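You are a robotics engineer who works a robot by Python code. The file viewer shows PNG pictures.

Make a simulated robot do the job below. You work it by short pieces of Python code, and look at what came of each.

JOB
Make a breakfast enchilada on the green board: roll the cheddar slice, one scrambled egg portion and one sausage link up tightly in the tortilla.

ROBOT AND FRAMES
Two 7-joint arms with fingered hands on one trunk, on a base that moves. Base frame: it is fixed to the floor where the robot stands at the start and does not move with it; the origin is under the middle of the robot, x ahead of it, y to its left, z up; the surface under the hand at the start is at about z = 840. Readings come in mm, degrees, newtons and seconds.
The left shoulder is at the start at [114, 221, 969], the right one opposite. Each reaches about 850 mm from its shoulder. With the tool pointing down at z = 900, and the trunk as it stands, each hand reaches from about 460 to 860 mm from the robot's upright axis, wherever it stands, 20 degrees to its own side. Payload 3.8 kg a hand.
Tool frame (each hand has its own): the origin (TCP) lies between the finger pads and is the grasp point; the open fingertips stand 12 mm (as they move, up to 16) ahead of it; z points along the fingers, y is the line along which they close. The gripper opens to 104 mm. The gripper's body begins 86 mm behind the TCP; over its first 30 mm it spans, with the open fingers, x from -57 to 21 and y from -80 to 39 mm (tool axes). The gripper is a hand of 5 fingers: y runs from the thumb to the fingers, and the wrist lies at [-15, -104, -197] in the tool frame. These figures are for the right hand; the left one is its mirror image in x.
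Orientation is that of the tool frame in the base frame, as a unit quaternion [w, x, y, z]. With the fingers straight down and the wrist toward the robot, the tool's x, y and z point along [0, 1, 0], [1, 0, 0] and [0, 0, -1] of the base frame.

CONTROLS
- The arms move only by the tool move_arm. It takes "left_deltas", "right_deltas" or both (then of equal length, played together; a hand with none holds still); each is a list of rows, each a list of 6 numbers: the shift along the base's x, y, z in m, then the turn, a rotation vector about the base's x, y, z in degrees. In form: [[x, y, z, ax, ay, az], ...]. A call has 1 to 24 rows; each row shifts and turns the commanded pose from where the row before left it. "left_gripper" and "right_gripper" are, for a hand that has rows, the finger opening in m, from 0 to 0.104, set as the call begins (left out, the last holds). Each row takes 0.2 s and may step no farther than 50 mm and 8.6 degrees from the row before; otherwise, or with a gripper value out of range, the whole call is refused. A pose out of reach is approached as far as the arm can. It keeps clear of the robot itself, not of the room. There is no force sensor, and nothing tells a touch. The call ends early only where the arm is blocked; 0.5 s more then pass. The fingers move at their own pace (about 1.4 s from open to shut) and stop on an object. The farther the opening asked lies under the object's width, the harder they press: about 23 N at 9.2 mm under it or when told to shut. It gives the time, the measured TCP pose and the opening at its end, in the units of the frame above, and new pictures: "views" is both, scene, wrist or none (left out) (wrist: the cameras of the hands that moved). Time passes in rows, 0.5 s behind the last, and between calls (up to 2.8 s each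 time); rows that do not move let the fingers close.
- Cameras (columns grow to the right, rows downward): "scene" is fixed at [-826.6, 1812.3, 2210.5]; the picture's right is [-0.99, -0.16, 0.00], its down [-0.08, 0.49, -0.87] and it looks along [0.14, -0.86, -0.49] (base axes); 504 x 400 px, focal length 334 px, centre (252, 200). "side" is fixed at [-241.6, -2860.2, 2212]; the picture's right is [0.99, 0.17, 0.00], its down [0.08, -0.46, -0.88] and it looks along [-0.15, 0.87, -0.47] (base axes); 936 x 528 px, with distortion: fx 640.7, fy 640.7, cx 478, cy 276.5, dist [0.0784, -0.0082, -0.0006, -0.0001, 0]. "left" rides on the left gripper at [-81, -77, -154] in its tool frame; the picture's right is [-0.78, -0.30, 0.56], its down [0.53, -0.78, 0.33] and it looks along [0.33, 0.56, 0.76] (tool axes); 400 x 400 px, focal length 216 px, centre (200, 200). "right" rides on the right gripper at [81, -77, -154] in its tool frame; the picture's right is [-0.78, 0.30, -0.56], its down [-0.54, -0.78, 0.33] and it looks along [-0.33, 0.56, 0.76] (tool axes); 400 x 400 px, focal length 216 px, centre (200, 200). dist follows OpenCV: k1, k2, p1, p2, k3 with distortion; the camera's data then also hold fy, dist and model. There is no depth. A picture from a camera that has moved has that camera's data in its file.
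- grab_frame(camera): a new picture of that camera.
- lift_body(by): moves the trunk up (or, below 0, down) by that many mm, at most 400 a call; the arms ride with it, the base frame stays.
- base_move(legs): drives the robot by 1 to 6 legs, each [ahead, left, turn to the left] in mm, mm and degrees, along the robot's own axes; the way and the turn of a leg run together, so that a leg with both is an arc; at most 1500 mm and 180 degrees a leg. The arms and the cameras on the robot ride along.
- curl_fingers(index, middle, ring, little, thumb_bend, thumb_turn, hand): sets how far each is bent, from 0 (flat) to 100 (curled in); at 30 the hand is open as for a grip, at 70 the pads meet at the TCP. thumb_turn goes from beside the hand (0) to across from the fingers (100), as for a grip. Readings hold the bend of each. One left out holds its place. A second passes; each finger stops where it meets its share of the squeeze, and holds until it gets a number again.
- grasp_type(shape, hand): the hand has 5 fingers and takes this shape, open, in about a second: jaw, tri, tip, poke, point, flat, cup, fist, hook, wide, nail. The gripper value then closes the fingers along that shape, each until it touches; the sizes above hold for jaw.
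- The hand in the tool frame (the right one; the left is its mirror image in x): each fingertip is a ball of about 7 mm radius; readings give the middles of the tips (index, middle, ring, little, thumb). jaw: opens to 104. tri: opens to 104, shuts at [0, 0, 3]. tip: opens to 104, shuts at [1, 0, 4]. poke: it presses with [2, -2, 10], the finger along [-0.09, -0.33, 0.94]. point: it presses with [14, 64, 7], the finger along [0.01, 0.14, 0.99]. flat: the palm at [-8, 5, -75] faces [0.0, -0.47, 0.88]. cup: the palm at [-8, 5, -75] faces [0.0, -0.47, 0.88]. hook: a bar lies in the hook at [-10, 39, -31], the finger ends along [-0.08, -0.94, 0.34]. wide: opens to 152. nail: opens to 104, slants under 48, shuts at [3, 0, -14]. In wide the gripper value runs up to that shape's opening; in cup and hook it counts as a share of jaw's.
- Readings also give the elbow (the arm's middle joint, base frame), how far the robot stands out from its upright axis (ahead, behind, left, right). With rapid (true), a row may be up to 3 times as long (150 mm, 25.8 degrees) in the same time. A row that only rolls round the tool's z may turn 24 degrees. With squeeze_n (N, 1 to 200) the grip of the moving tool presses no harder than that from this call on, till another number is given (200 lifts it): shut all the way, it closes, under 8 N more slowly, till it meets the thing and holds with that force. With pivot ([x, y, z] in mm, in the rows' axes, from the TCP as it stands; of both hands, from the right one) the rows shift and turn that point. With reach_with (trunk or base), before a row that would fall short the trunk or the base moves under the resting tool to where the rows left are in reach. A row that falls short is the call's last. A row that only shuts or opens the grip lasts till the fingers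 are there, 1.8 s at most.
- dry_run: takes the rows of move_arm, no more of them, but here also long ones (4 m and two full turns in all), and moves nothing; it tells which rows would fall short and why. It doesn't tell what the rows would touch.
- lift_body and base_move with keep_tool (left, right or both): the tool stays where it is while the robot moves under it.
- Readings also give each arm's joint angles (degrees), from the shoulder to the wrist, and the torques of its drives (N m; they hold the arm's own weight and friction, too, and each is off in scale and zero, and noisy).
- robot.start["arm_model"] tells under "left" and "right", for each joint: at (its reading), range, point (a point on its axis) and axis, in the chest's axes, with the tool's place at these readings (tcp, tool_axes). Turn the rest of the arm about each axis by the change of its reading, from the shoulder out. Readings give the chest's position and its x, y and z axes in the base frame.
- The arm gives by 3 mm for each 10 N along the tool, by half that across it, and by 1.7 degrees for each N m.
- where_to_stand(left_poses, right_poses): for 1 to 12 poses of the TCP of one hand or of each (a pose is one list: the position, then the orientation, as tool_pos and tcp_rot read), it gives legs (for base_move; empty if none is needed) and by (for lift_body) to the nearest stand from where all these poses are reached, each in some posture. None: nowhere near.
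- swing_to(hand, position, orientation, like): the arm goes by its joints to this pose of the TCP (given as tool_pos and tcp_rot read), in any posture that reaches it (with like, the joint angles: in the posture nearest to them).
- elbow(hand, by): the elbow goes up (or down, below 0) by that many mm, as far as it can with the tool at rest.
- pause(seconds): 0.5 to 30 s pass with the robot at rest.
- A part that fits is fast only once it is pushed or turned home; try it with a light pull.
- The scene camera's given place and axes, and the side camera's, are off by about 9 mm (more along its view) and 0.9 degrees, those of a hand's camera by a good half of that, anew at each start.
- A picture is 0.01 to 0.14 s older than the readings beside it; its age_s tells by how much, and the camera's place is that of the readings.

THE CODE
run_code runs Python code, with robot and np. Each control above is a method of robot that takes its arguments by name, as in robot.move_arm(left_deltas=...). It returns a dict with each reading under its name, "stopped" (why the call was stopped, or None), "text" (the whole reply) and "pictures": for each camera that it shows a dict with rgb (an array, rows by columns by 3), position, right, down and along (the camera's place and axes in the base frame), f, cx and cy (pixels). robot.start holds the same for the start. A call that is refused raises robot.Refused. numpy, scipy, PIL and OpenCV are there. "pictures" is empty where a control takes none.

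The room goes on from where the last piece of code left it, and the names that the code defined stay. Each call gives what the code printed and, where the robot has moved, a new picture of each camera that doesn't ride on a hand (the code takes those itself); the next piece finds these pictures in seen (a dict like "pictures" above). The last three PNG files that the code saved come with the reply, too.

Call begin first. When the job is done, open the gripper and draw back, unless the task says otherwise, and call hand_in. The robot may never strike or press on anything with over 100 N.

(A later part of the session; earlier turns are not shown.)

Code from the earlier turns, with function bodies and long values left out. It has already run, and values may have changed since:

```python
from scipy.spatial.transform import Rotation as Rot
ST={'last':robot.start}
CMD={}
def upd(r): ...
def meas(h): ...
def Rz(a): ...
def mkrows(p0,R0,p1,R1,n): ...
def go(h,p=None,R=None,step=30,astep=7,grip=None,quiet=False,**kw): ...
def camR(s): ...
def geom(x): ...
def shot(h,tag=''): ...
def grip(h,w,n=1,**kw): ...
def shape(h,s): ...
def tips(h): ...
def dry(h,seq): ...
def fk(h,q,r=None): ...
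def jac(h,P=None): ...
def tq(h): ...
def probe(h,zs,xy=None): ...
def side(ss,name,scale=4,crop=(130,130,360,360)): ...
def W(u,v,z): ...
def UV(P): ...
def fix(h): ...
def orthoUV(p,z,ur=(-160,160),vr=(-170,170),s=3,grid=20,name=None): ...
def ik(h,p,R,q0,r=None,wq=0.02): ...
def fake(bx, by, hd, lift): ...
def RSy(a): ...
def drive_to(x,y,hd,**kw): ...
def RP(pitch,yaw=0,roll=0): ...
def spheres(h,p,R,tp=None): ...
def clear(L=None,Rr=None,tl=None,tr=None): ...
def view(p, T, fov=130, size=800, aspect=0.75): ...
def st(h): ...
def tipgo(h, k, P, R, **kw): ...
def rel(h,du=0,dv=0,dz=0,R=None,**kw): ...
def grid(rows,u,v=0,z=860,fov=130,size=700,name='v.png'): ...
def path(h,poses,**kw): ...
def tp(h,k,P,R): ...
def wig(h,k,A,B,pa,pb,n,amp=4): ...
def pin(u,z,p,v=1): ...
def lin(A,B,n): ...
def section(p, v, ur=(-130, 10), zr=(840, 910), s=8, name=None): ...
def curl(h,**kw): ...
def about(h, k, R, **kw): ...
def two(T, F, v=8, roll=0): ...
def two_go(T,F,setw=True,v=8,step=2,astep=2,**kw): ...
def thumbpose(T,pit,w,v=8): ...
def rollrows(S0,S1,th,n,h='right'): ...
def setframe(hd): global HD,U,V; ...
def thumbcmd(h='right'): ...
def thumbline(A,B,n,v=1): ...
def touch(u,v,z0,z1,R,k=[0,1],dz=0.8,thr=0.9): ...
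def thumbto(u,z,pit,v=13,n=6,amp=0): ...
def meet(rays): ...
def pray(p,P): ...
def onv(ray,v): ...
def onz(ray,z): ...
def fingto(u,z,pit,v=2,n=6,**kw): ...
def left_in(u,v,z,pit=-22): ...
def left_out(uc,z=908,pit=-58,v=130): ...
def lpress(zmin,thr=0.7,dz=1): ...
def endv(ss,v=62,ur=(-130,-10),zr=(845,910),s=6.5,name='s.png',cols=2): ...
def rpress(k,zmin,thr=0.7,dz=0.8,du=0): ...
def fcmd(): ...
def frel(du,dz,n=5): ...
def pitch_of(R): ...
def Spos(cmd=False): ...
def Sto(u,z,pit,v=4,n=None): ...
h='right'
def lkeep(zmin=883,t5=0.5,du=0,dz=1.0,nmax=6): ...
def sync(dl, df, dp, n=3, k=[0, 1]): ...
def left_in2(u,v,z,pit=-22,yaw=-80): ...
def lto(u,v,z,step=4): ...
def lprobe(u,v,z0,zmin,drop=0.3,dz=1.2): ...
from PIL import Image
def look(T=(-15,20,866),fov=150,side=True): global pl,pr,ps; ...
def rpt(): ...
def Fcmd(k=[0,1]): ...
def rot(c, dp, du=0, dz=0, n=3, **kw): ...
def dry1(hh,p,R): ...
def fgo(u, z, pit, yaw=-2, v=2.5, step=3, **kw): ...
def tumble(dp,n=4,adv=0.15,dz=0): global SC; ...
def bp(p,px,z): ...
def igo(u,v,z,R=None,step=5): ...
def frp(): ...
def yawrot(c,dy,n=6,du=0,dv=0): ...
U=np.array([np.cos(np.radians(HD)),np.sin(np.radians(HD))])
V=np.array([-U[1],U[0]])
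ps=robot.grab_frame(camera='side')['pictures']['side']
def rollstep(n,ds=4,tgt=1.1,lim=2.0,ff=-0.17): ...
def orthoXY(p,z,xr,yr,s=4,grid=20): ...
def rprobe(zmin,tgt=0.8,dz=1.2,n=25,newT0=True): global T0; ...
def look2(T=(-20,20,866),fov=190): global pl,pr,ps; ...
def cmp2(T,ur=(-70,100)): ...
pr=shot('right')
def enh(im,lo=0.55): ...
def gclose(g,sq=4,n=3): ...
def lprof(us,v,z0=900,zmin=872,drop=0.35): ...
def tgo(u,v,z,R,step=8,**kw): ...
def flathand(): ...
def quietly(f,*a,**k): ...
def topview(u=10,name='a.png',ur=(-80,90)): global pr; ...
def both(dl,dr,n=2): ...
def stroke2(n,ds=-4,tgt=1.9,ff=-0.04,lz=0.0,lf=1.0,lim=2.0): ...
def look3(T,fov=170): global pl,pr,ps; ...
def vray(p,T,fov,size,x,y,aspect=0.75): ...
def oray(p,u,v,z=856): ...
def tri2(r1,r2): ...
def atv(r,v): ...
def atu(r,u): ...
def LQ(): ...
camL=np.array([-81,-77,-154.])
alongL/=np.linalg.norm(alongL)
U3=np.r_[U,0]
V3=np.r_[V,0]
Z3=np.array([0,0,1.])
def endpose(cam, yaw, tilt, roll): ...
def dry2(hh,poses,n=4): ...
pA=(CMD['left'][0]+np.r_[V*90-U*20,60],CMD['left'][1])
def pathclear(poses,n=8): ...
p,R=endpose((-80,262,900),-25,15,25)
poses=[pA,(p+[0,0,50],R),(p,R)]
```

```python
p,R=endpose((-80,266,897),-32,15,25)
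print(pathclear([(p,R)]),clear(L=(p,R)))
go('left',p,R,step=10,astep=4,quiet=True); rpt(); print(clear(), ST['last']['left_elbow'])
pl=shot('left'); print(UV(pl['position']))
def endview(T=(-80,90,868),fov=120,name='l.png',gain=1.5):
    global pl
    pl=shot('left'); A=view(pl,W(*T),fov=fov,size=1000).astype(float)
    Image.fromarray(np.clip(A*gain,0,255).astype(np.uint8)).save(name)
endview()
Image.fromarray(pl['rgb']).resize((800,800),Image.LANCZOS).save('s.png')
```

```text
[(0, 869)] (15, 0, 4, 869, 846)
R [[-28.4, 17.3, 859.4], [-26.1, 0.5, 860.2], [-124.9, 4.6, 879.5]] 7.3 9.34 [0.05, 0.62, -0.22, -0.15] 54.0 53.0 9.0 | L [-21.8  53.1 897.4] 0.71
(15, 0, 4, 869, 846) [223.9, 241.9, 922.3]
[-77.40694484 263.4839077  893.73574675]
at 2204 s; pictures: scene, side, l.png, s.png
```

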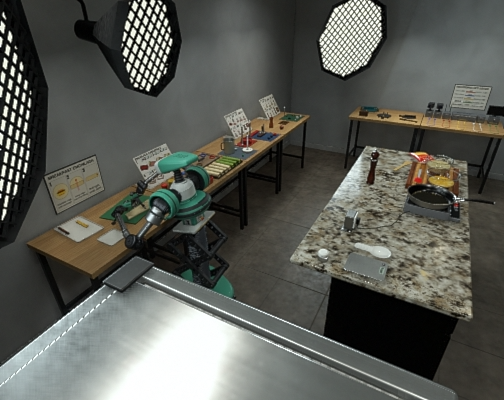

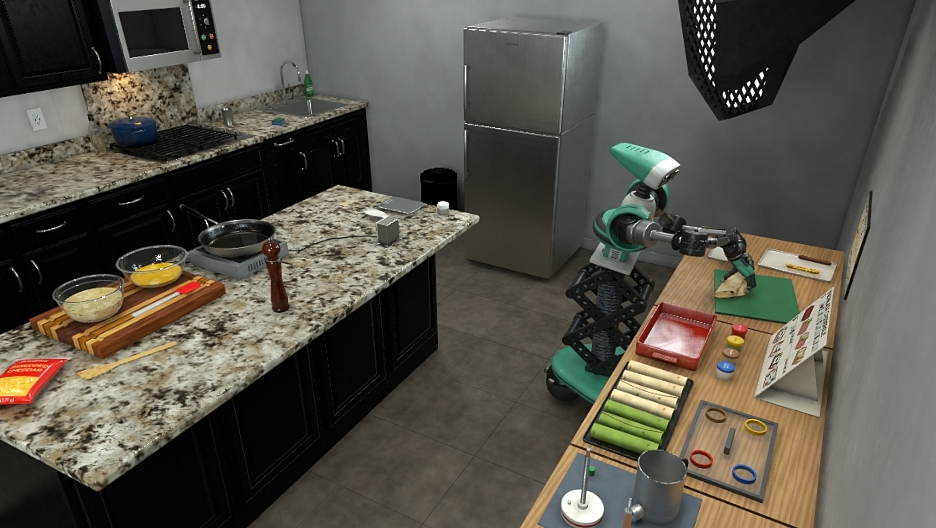

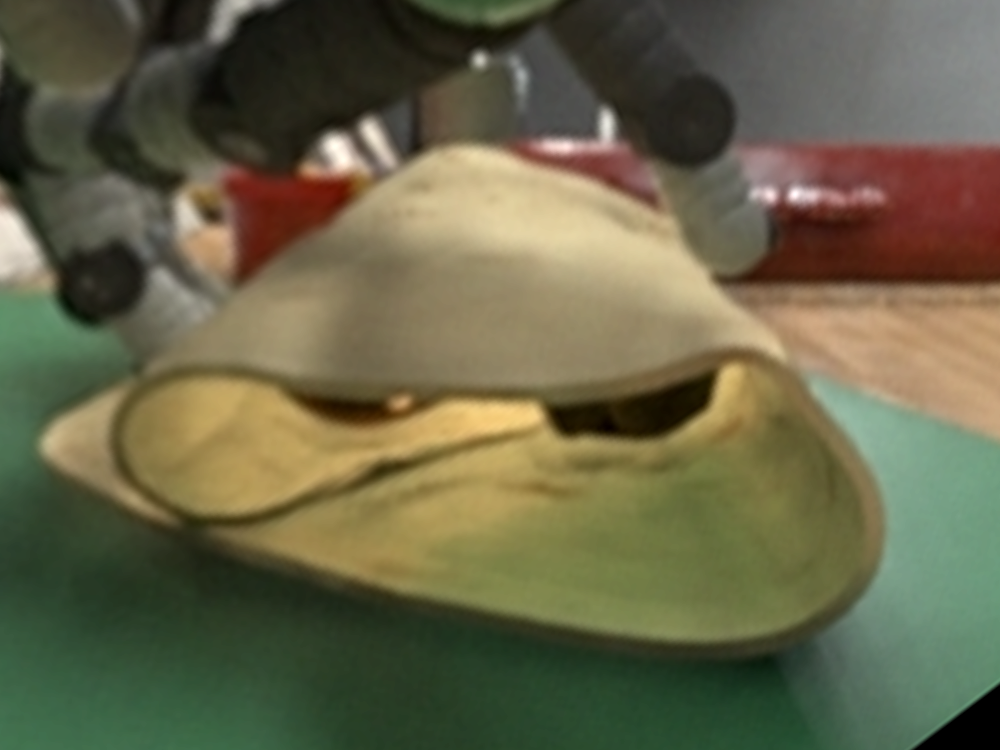

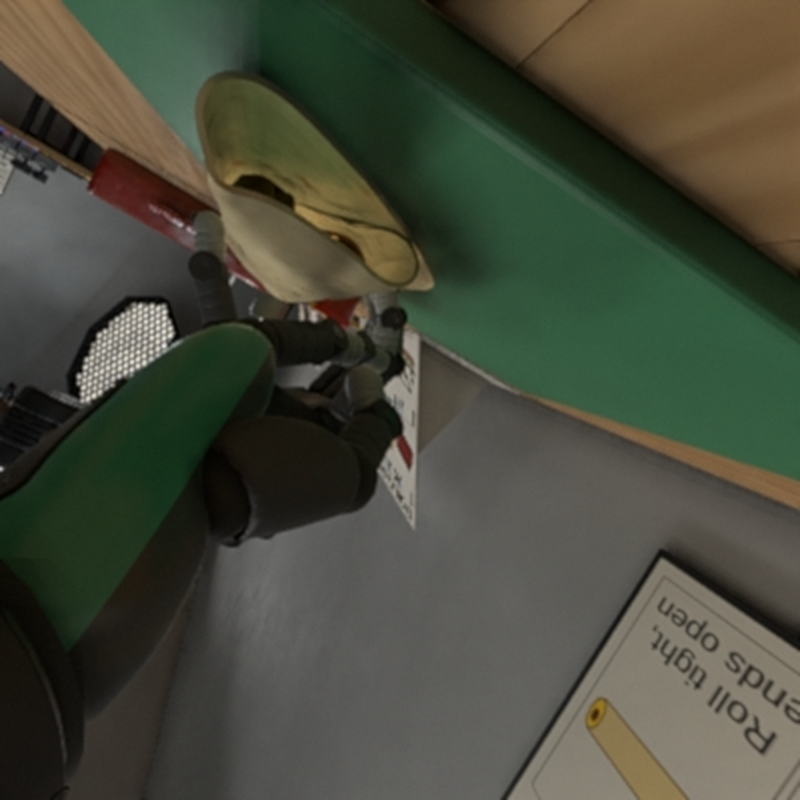

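```python
p,R=endpose((-72,262,881),-30,10,22)
print(pathclear([(p,R)]),clear(L=(p,R)))
go('left',p,R,step=6,astep=3,quiet=True); rpt(); print(clear(), ST['last']['left_elbow'],LQ())
endview(gain=1.8); print(UV(pl['position']))
Image.fromarray(pl['rgb']).resize((800,800),Image.LANCZOS).save('s.png')
```

```text
[(10, 852)] (10, 0, 4, 852, 846)
R [[-28.3, 17.2, 859.4], [-26.0, 0.4, 860.2], [-124.7, 4.5, 879.5]] 7.3 9.61 [-0.01, 0.64, -0.22, -0.14] 54.0 53.0 9.0 | L [-14.1  50.2 900.5] 0.74
(10, 0, 4, 852, 846) [221.1, 232.9, 915.8] [10.79, 2.17, 5.9, 5.16, 0.74, 0.54, 0.16]
[-69.2489565  260.06866514 877.34479393]
at 2205 s; pictures: scene, side, l.png, s.png
```

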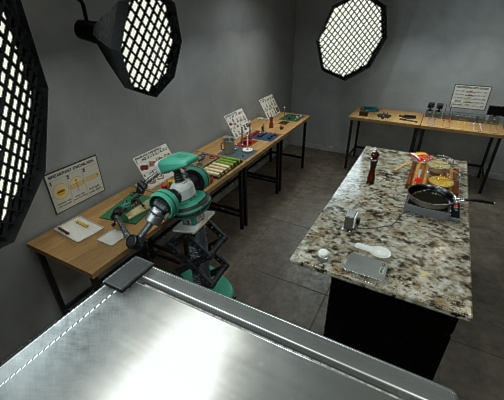

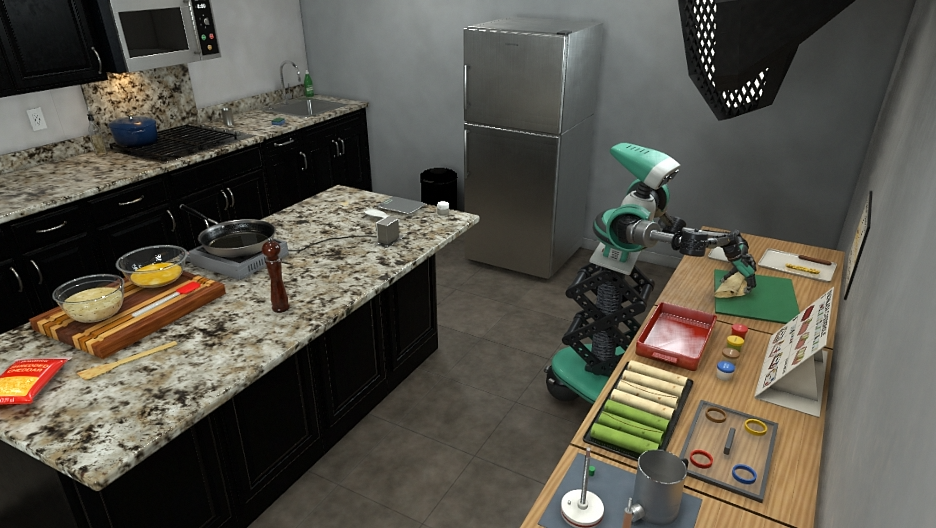

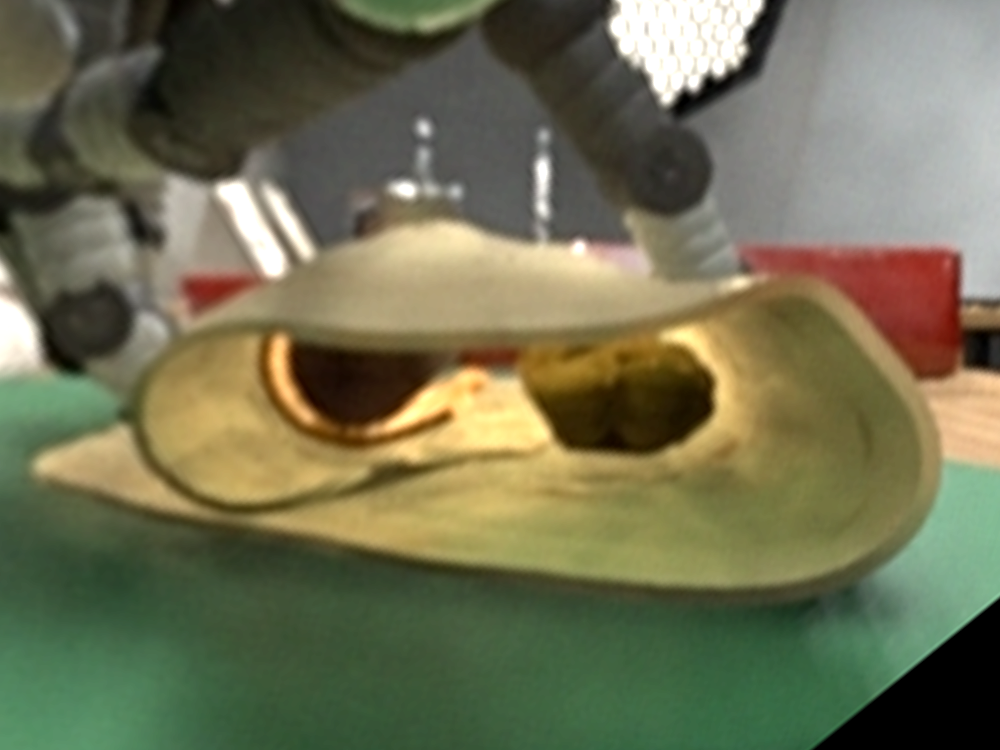

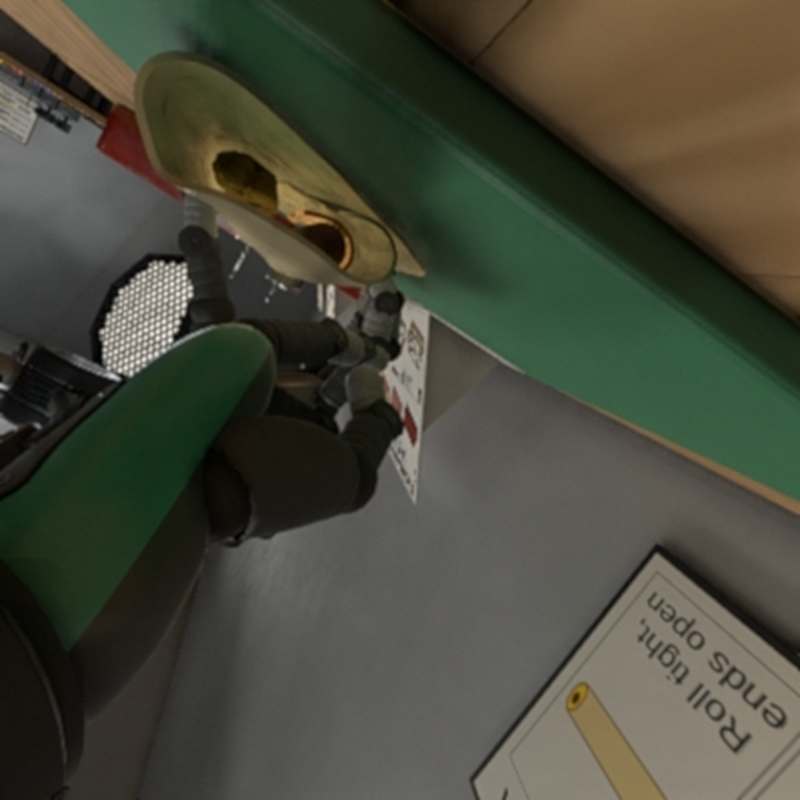

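```python
def pinpose(tip,camu,camz,psi,k=0):
    t=np.array(ST['last']['left_fingertips'])[k]; d=t-camL; Ld=np.linalg.norm(d); d=d/Ld
    dv=np.sqrt(Ld**2-(camu-tip[0])**2-(camz-tip[2])**2)
    Cw=W(camu,tip[1]+dv,camz); D=(W(*tip)-Cw)/Ld
    kn=np.array([-10,22,-82.])-camL; up=kn-d*(kn@d); up/=np.linalg.norm(up)
    Up=Z3-D*(Z3@D); Up/=np.linalg.norm(Up)
    R=Rot.from_matrix(np.c_[D,Up,np.cross(D,Up)]@np.c_[d,up,np.cross(d,up)].T)
    R=Rot.from_rotvec(D*np.radians(psi))*R
    return Cw-R.apply(camL),R
for psi in (-40,-20,0,20,40):
    p,R=pinpose((-23,36,859),-72,879,psi)
    a,ra=spheres('left',p,R,None); A=np.round(np.c_[UV(a),ra]).astype(int)
    print(psi,'idx',A[[3,7]].tolist(),'thumb',A[[32,33,34,35,36]].tolist(),'mid',A[8].tolist(),'wrist',A[51].tolist(),clear(L=(p,R)),round(np.degrees((R*CMD['left'][1].inv()).magnitude())))
    print('   ',dry2('left',[(p,R)])[:120])
```

```text
-40 idx [[-23, 64, 889, 10], [-16, 120, 897, 12]] thumb [[-23, 79, 859, 11], [-14, 102, 852, 11], [-6, 126, 844, 11], [3, 150, 837, 11], [3, 149, 838, 22]] mid [10, 124, 863, 10] wrist [25, 287, 909, 46] (0, 0, 0, 816, 846) 101
    every row is in reach left fingertips at the last pose, as now bent (base frame): [[491.0, -235.0, 859.0], [550.0, -163.
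-20 idx [[-32, 62, 890, 10], [-28, 116, 904, 12]] thumb [[-22, 78, 863, 11], [-11, 102, 861, 11], [0, 126, 858, 11], [11, 150, 856, 11], [10, 148, 857, 22]] mid [8, 122, 880, 10] wrist [10, 280, 942, 46] (0, 0, 0, 835, 846) 81
    every row is in reach left fingertips at the last pose, as now bent (base frame): [[491.0, -235.0, 859.0], [548.0, -164.
0 idx [[-42, 60, 887, 10], [-41, 113, 906, 12]] thumb [[-23, 78, 866, 11], [-11, 101, 870, 11], [0, 125, 874, 11], [12, 148, 877, 11], [11, 147, 878, 22]] mid [1, 118, 897, 10] wrist [-15, 272, 968, 46] (0, 0, 0, 849, 846) 61
    every row is in reach left fingertips at the last pose, as now bent (base frame): [[491.0, -235.0, 859.0], [540.0, -165.
20 idx [[-49, 59, 881, 10], [-54, 110, 904, 12]] thumb [[-25, 77, 869, 11], [-14, 100, 879, 11], [-4, 122, 888, 11], [6, 145, 897, 11], [5, 143, 897, 22]] mid [-11, 114, 909, 10] wrist [-48, 263, 984, 46] (0, 0, 0, 849, 846) 42
    every row is in reach left fingertips at the last pose, as now bent (base frame): [[491.0, -235.0, 859.0], [527.0, -165.
40 idx [[-55, 58, 873, 10], [-66, 108, 897, 12]] thumb [[-27, 76, 872, 11], [-20, 98, 885, 11], [-13, 119, 899, 11], [-6, 141, 913, 11], [-7, 139, 913, 22]] mid [-27, 110, 916, 10] wrist [-84, 254, 987, 46] (0, 0, 0, 849, 846) 23
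    every row is in reach left fingertips at the last pose, as now bent (base frame): [[491.0, -235.0, 858.0], [510.0, -164.
at 2205 s; pictures: scene, side
```

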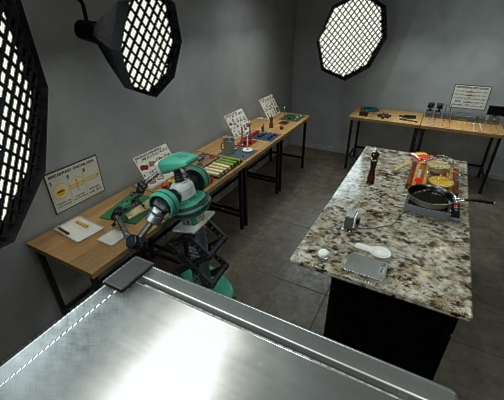

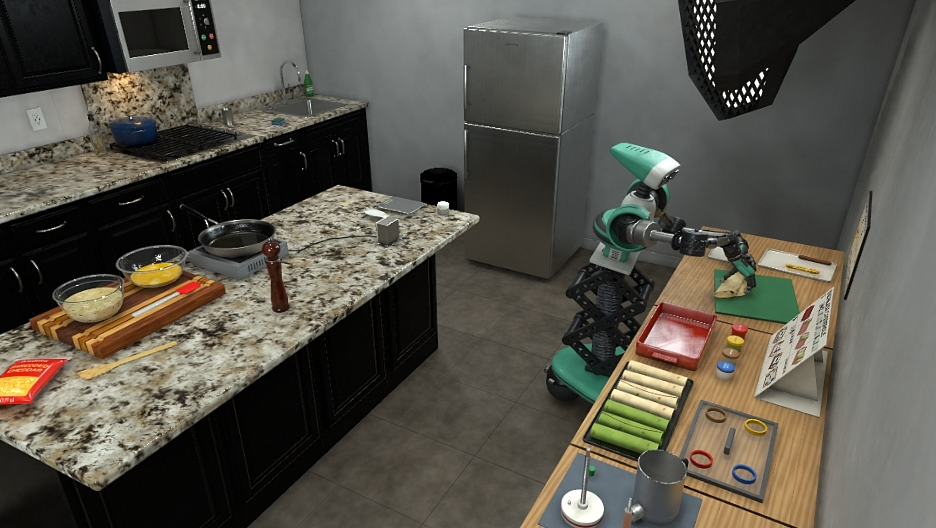

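```python
ps_=[pinpose((-14,48,895),-70,886,40),pinpose((-16,44,885),-71,888,22),pinpose((-21,39,871),-72,888,8)]
print(pathclear(ps_))
e=meas('left')[0]-CMD['left'][0]; print(e)
for p,R in ps_: go('left',p,R,step=6,astep=4,quiet=True)
upd(robot.move_arm(left_deltas=[[0]*6],squeeze_n=60))
rpt(); print(clear(), ST['last']['left_elbow'],LQ(), np.round(UV(tips('left')),1).tolist())
def look4(T=(-70,90,868),fov=150,TR=(-50,40,866)):
    global pr,ps
    endview(T,fov,gain=1.6); pr=shot('right')
    ps=robot.grab_frame(camera='side')['pictures']['side']
    S=np.array(Image.fromarray(ps['rgb'][250:320,700:790]).resize((868,675),Image.LANCZOS))
    Image.fromarray(np.hstack([S,view(pr,W(*TR),fov=240,size=900)])).save('s.png')
look4(); print(UV(pl['position']))
```

```text
[(6, 852), (4, 858), (0, 861)]
[-1.15094675 -1.27233326 -0.84554579]
R [[-28.4, 17.3, 859.4], [-26.1, 0.5, 860.2], [-124.9, 4.6, 879.5]] 7.3 9.37 [0.05, 0.6, -0.19, -0.12] 54.0 53.0 9.0 | L [-20.5  38.5 870.8] 1.0
(0, 0, 1, 861, 846) [293.8, 179.9, 956.3] [14.36, 1.16, 5.93, 4.5, 1.0, 0.29, 0.21] [[-20.5, 38.5, 870.8], [-2.0, 120.1, 912.9], [4.5, 122.2, 927.3], [8.9, 121.0, 940.1], [-21.4, 80.3, 878.8]]
[-73.02935369 250.02751471 882.94287362]
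at 2210 s; pictures: scene, side, l.png, s.png
```

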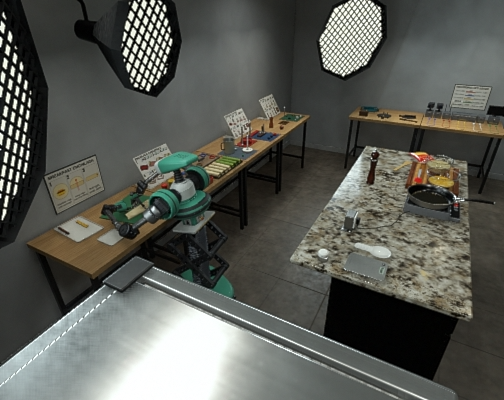

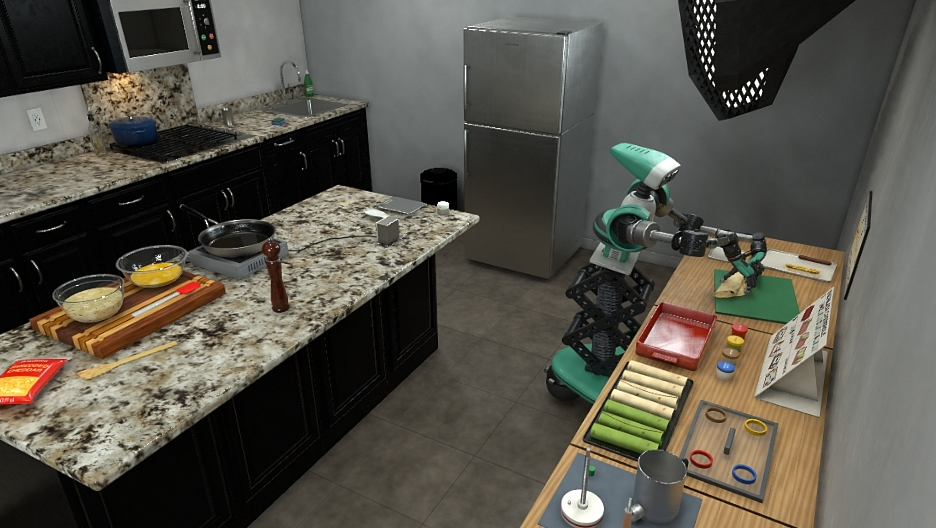

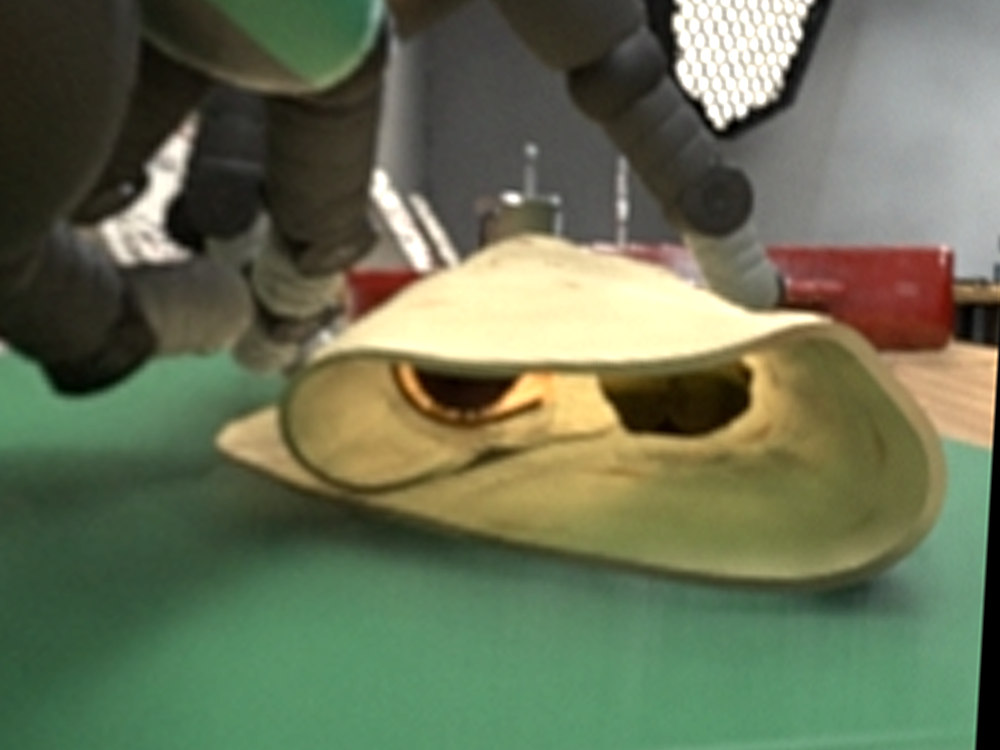

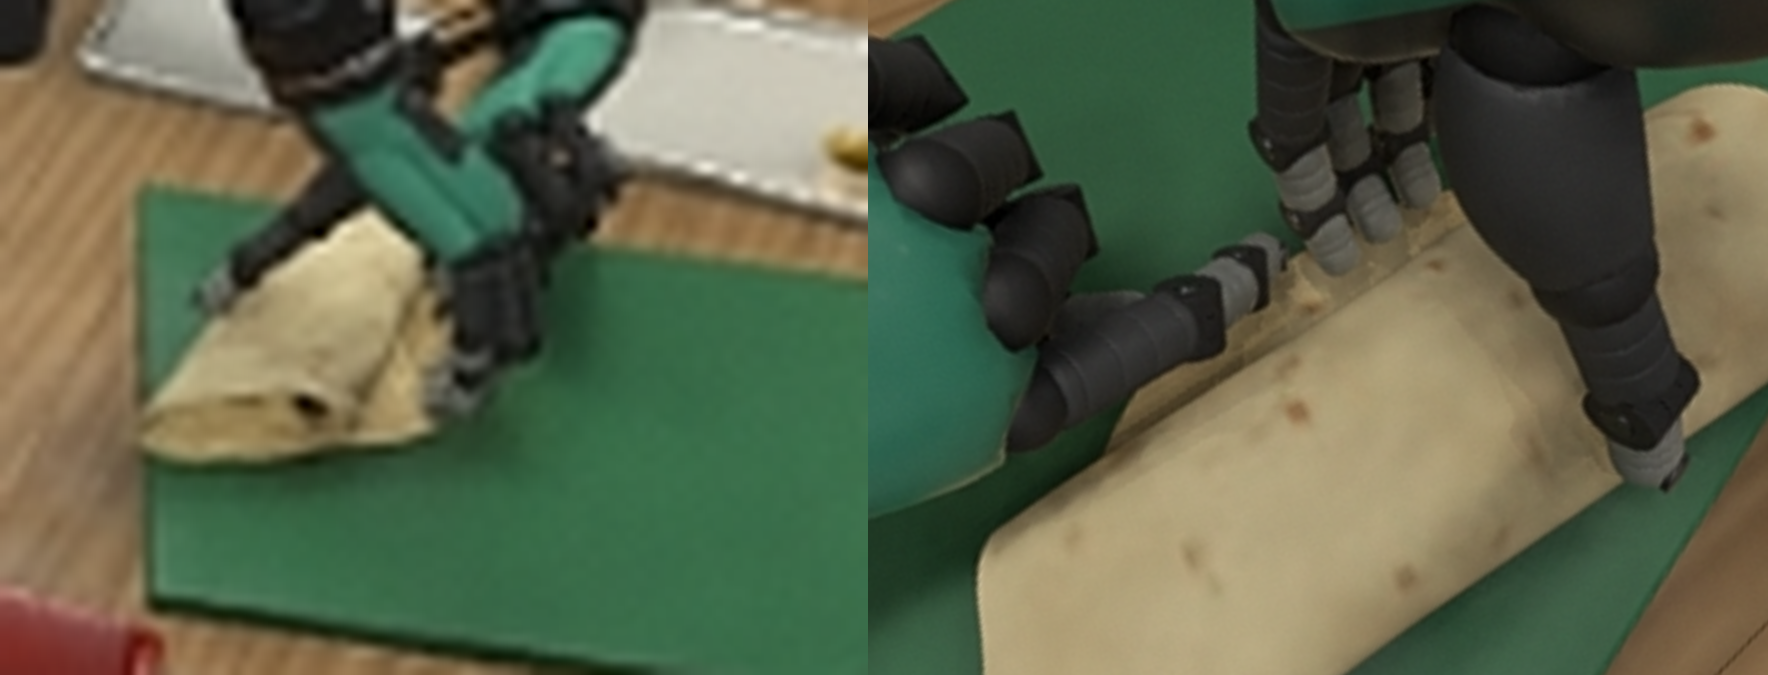

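```python
lto(-24,36.5,865); t0=LQ(); print(t0)
for i in range(10):
    rel('left',dz=-1.1,step=3,quiet=True); q=LQ(); P=UV(tips('left'))[0]
    print(np.round(P,1),np.round(np.array(q)-t0,2),ST['last']['left_bend'][0])
    if t0[4]-q[4]>1.2 or abs(t0[0]-q[0])>5 or P[2]<856: break
look4(); print(UV(pl['position']))
```

```text
[14.03, 0.09, 6.04, 3.97, 1.04, 0.22, 0.15]
[-23.   36.2 864.3] [-0.28  1.07 -0.11  0.32 -0.04  0.07  0.08] 29.0
[-23.4  36.2 864.2] [-0.08  0.88 -0.19  0.03 -0.02 -0.04  0.03] 29.0
[-23.   37.2 861.4] [ 0.04  0.06  0.1   0.22  0.03 -0.02  0.01] 29.0
[-24.2  37.  859.7] [-0.15  0.4  -0.26  0.04 -0.07  0.01  0.05] 29.0
[-24.5  37.  859.4] [-0.82  0.44 -0.8  -0.26 -0.31 -0.07  0.02] 29.0
[-25.1  36.2 859.3] [-1.18  0.91 -1.21 -0.31 -0.3  -0.34  0.  ] 29.0
[-23.7  35.9 859.2] [-1.78  0.17 -2.32 -0.64 -0.79 -0.48  0.02] 28.0
[-23.   36.1 859.3] [-2.24  0.58 -2.46 -1.19 -0.93 -0.81 -0.07] 29.0
[-23.6  35.6 858.7] [-3.69  0.   -3.28 -1.4  -1.23 -0.52 -0.14] 28.0
[-74.29006842 247.61086268 871.03698447]
at 2215 s; pictures: scene, side, l.png, s.png
```

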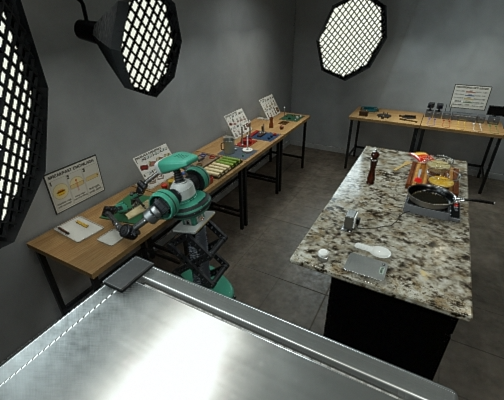

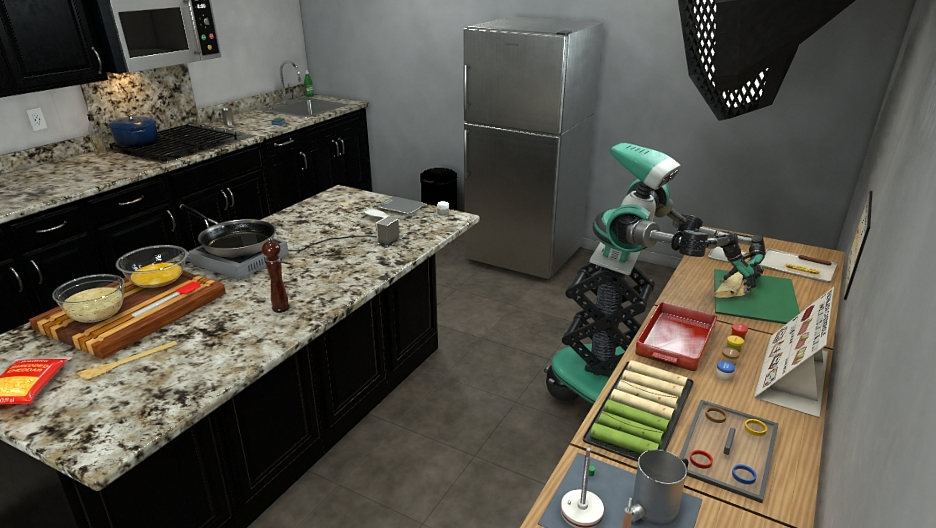

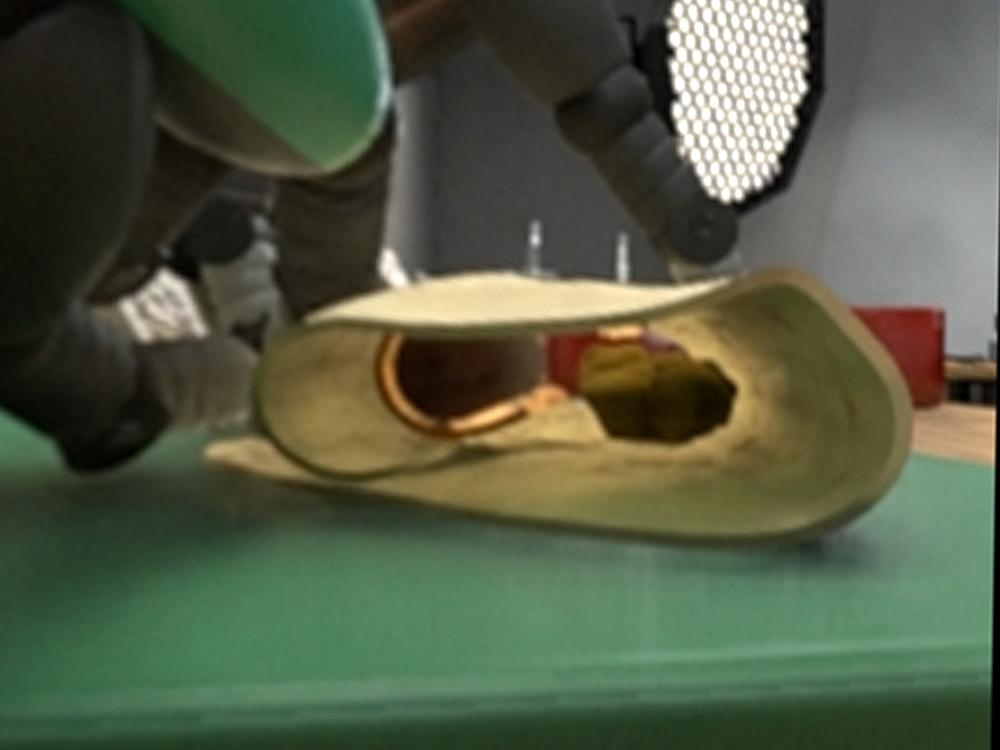

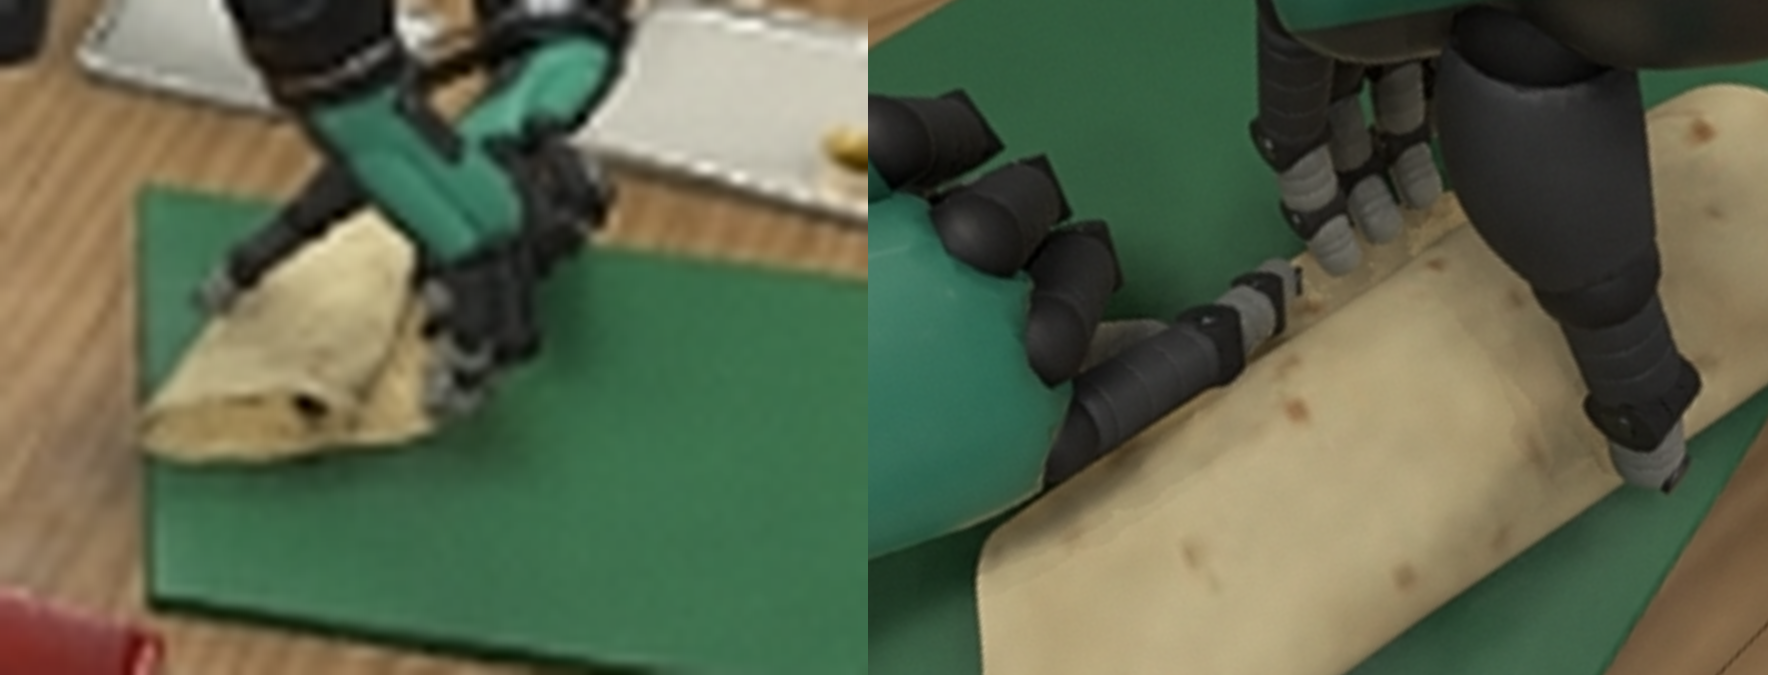

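```python
for (u,v,z,pt) in [(-29,16,868,7),(-33,18,877,3),(-40,26,876,0),(-45,30,875,0),(-60,32,875,0),(-75,32,875,0),(-45,30,875,-8),(-75,32,875,-8)]:
    R=RP(pt,0,0); pose=tp(h,0,W(u,v,z),R)
    print(u,v,z,pt,clear(L=meas('left'),Rr=pose),np.round(UV(pose[0]+R.apply(np.array(ST['last']['right_fingertips'])))).tolist())
```

```text
-29 16 868 7 (2, 0, 0, 849, 858) [[-29.0, 16.0, 868.0], [-27.0, -1.0, 869.0], [-26.0, -17.0, 872.0], [-12.0, -32.0, 882.0], [-126.0, 4.0, 888.0]]
-33 18 877 3 (7, 0, 0, 849, 867) [[-33.0, 18.0, 877.0], [-31.0, 1.0, 878.0], [-31.0, -15.0, 881.0], [-17.0, -30.0, 893.0], [-131.0, 5.0, 890.0]]
-40 26 876 0 (2, 1, 0, 849, 866) [[-40.0, 26.0, 876.0], [-38.0, 9.0, 877.0], [-38.0, -7.0, 880.0], [-25.0, -22.0, 892.0], [-138.0, 14.0, 884.0]]
-45 30 875 0 (1, 1, 0, 849, 865) [[-45.0, 30.0, 875.0], [-43.0, 13.0, 876.0], [-43.0, -3.0, 879.0], [-30.0, -18.0, 891.0], [-143.0, 18.0, 883.0]]
-60 32 875 0 (7, 4, 1, 849, 865) [[-60.0, 32.0, 875.0], [-58.0, 15.0, 876.0], [-58.0, -1.0, 879.0], [-45.0, -16.0, 891.0], [-158.0, 20.0, 883.0]]
-75 32 875 0 (15, 4, 1, 849, 865) [[-75.0, 32.0, 875.0], [-73.0, 15.0, 876.0], [-73.0, -1.0, 879.0], [-60.0, -16.0, 891.0], [-173.0, 20.0, 883.0]]
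-45 30 875 -8 (1, 1, 0, 849, 858) [[-45.0, 30.0, 875.0], [-43.0, 13.0, 876.0], [-44.0, -3.0, 880.0], [-33.0, -18.0, 893.0], [-143.0, 18.0, 869.0]]
-75 32 875 -8 (16, 4, 1, 849, 858) [[-75.0, 32.0, 875.0], [-73.0, 15.0, 876.0], [-74.0, -1.0, 880.0], [-63.0, -16.0, 893.0], [-173.0, 20.0, 869.0]]
at 2215 s; pictures: none, as the robot has not moved
```

```python
rel(h,dz=5,step=2,quiet=True); rel(h,dz=6,step=3,quiet=True); rpt()
igo(-34,21,875,RP(3,0,0)); igo(-40,28,874); rpt(); print(LQ())
look4()
```

```text
R [[-26.9, 15.2, 865.7], [-27.0, -1.9, 866.7], [-125.6, 2.0, 886.9]] 7.9 14.91 [-1.04, -0.47, -0.08, -0.03] 52.0 53.0 9.0 | L [-23.2  36.1 859.1] -0.41
R [[-42.5, 26.4, 872.8], [-42.7, 9.3, 873.7], [-142.6, 13.5, 885.6]] 3.0 13.79 [-1.04, -0.72, -0.14, 0.04] 52.0 53.0 9.0 | L [-23.5  36.3 859.4] -0.53
[10.61, 1.72, 2.77, 2.13, -0.53, -0.42, 0.02]
at 2218 s; pictures: scene, side, l.png, s.png
```

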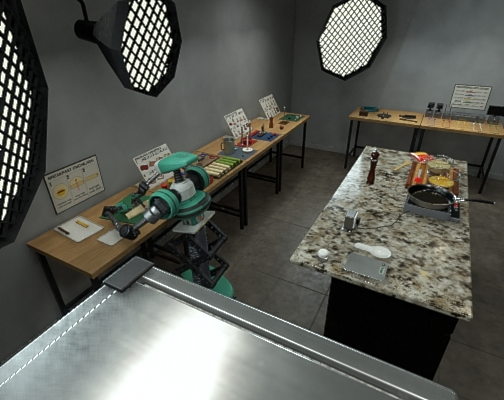

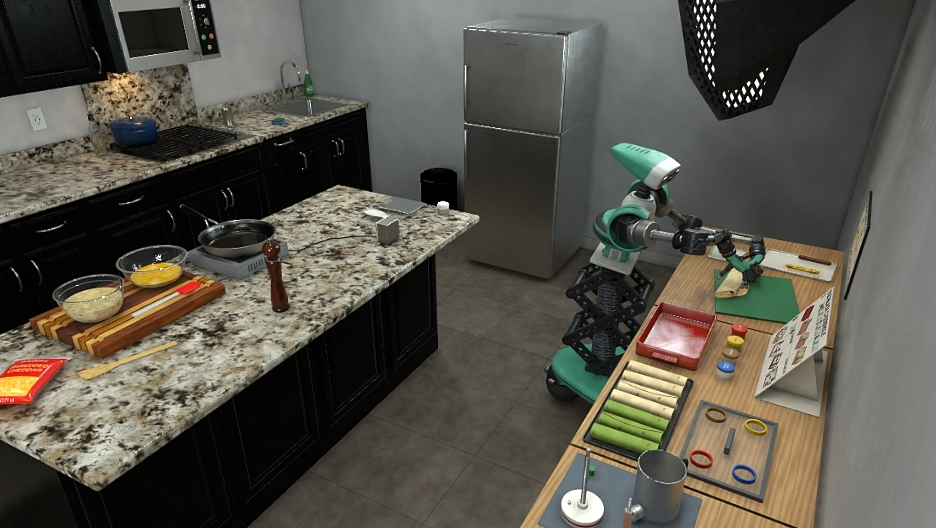

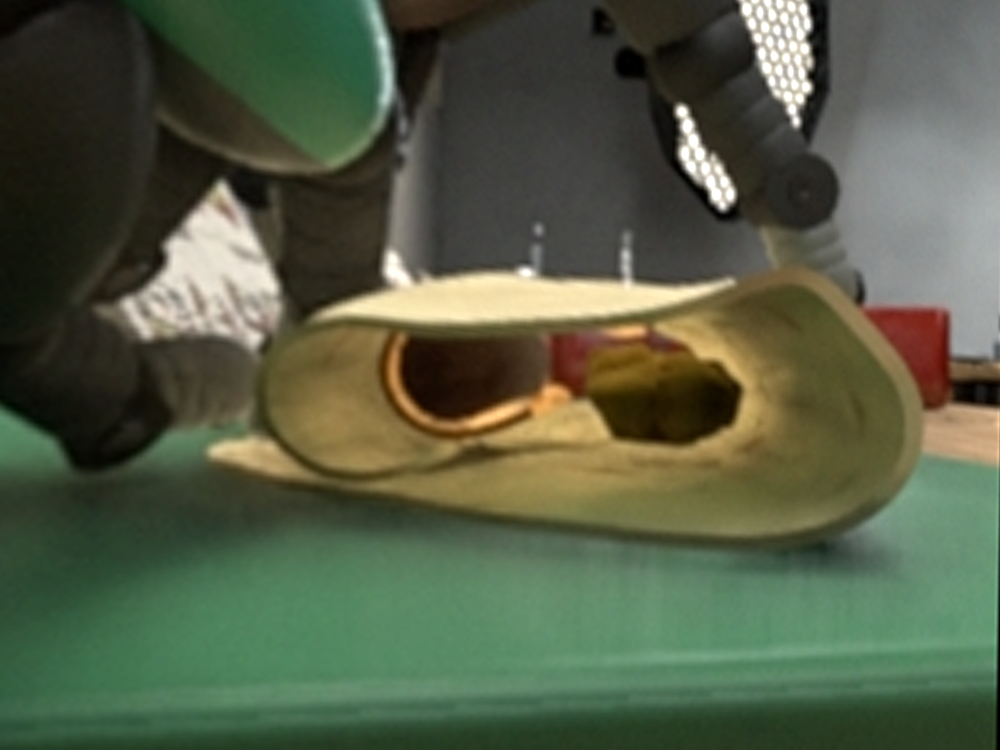

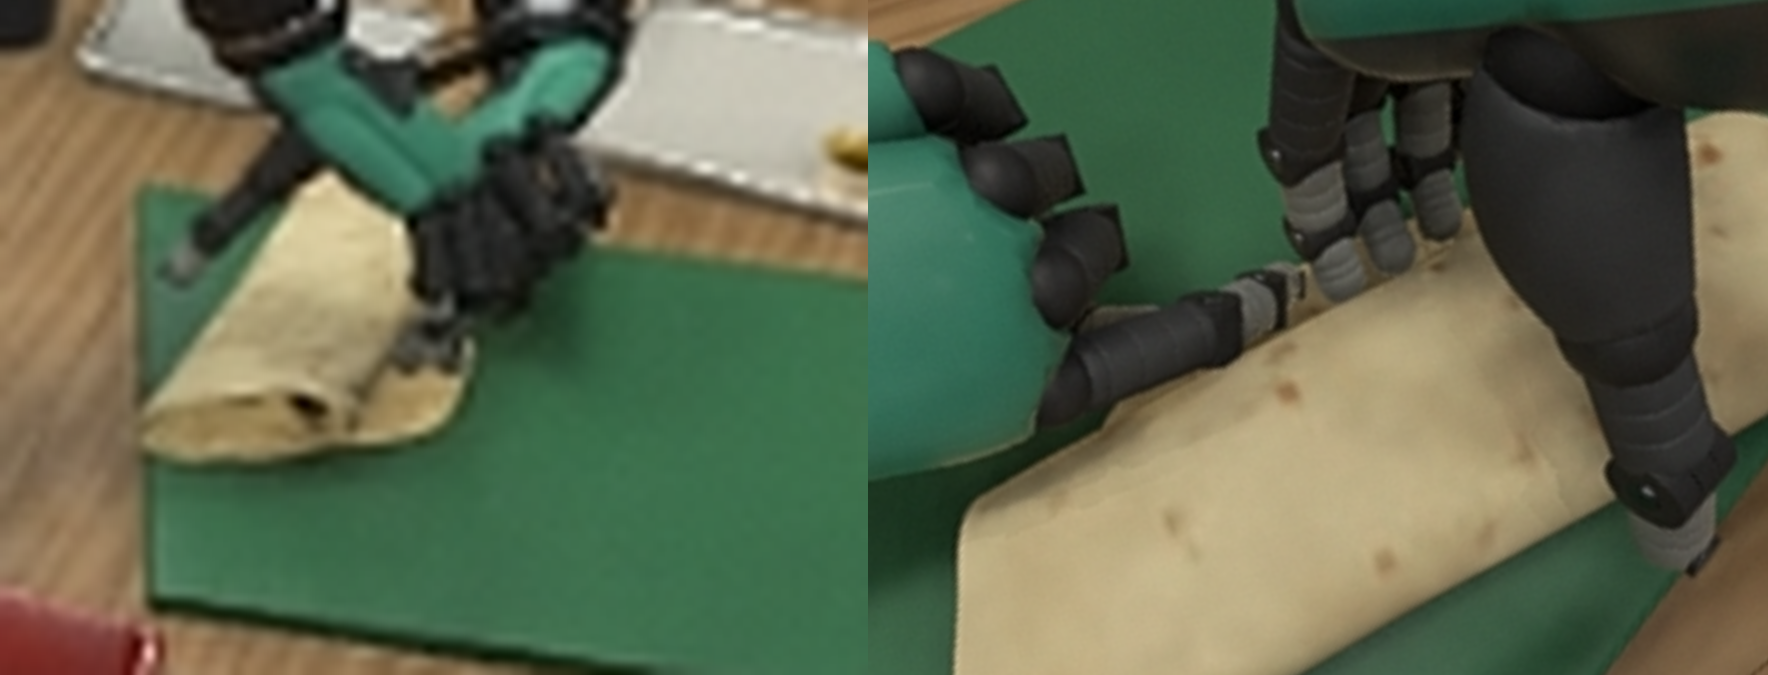

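```python
from PIL import ImageDraw
def ev(T=(-88,90,868),fov=120,size=640,gain=1.7,txt=''):
    global pl
    pl=shot('left'); A=view(pl,W(*T),fov=fov,size=size).astype(float)
    A=np.clip(A*gain,0,255).astype(np.uint8); hh=A.shape[0]; A=A[int(hh*0.18):int(hh*0.82)]
    im=Image.fromarray(A); ImageDraw.Draw(im).text((5,5),txt,fill=(255,0,0)); return np.array(im)
def mosaic(L,name='a.png',cols=2):
    while len(L)%cols: L=L+[np.zeros_like(L[0])]
    Image.fromarray(np.vstack([np.hstack(L[i:i+cols]) for i in range(0,len(L),cols)])).save(name)
def st():
    r=ST['last']; return f"R {np.round(UV(tips(h))[0],1)} q {r['right_joint torques']} b {r['right_bend'][:3]} | L {np.round(UV(tips('left'))[0],1)} {r['left_joint torques']}"
igo(-42,30,879); print(st())
L=[ev(txt='0')]
for i,(du,dz) in enumerate([(-3,0),(-3,-0.7),(-3,-0.7),(-3,-0.7),(-3,-0.7)]):
    rel(h,du=du,dz=dz,step=1.5,quiet=True); print(st()); L.append(ev(txt=str(i+1)))
mosaic(L); look4()
```

```text
R [-42.   30.7 878.6] q [14.36, -0.21, 7.75, -0.81, -0.74, -0.12, 0.02] b [52.0, 53.0, 53.0] | L [-23.5  36.3 859.4] [10.6, 1.56, 2.93, 2.29, -0.51, -0.42, 0.03]
R [-45.5  32.2 878.5] q [14.03, -0.32, 7.79, -0.84, -0.73, -0.23, 0.05] b [52.0, 53.0, 53.0] | L [-23.6  36.3 859.4] [10.76, 1.54, 2.76, 2.15, -0.51, -0.4, 0.01]
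R [-46.8  31.7 878.7] q [13.35, 0.38, 7.72, -0.69, -0.76, -0.07, -0.07] b [52.0, 53.0, 53.0] | L [-23.6  36.3 859.3] [10.55, 1.64, 2.8, 2.3, -0.53, -0.37, 0.05]
R [-49.5  31.6 877.5] q [13.72, -0.5, 7.53, -0.56, -0.69, -0.07, 0.01] b [52.0, 53.0, 53.0] | L [-24.1  37.6 858.4] [10.73, 2.0, 3.26, 2.41, -0.56, -0.22, 0.0]
R [-53.5  31.9 879.4] q [13.74, 0.02, 7.21, -0.45, -0.42, -0.18, 0.01] b [52.0, 52.0, 53.0] | L [-25.4  36.3 858.8] [10.92, 1.58, 2.92, 2.24, -0.49, -0.33, 0.01]
R [-56.3  30.4 879.3] q [12.64, 0.18, 6.39, -0.04, -0.12, -0.31, -0.06] b [52.0, 52.0, 53.0] | L [-25.4  36.2 858.7] [10.64, 1.96, 3.08, 2.47, -0.54, -0.26, 0.04]
at 2225 s; pictures: scene, side, a.png, l.png, s.png
```

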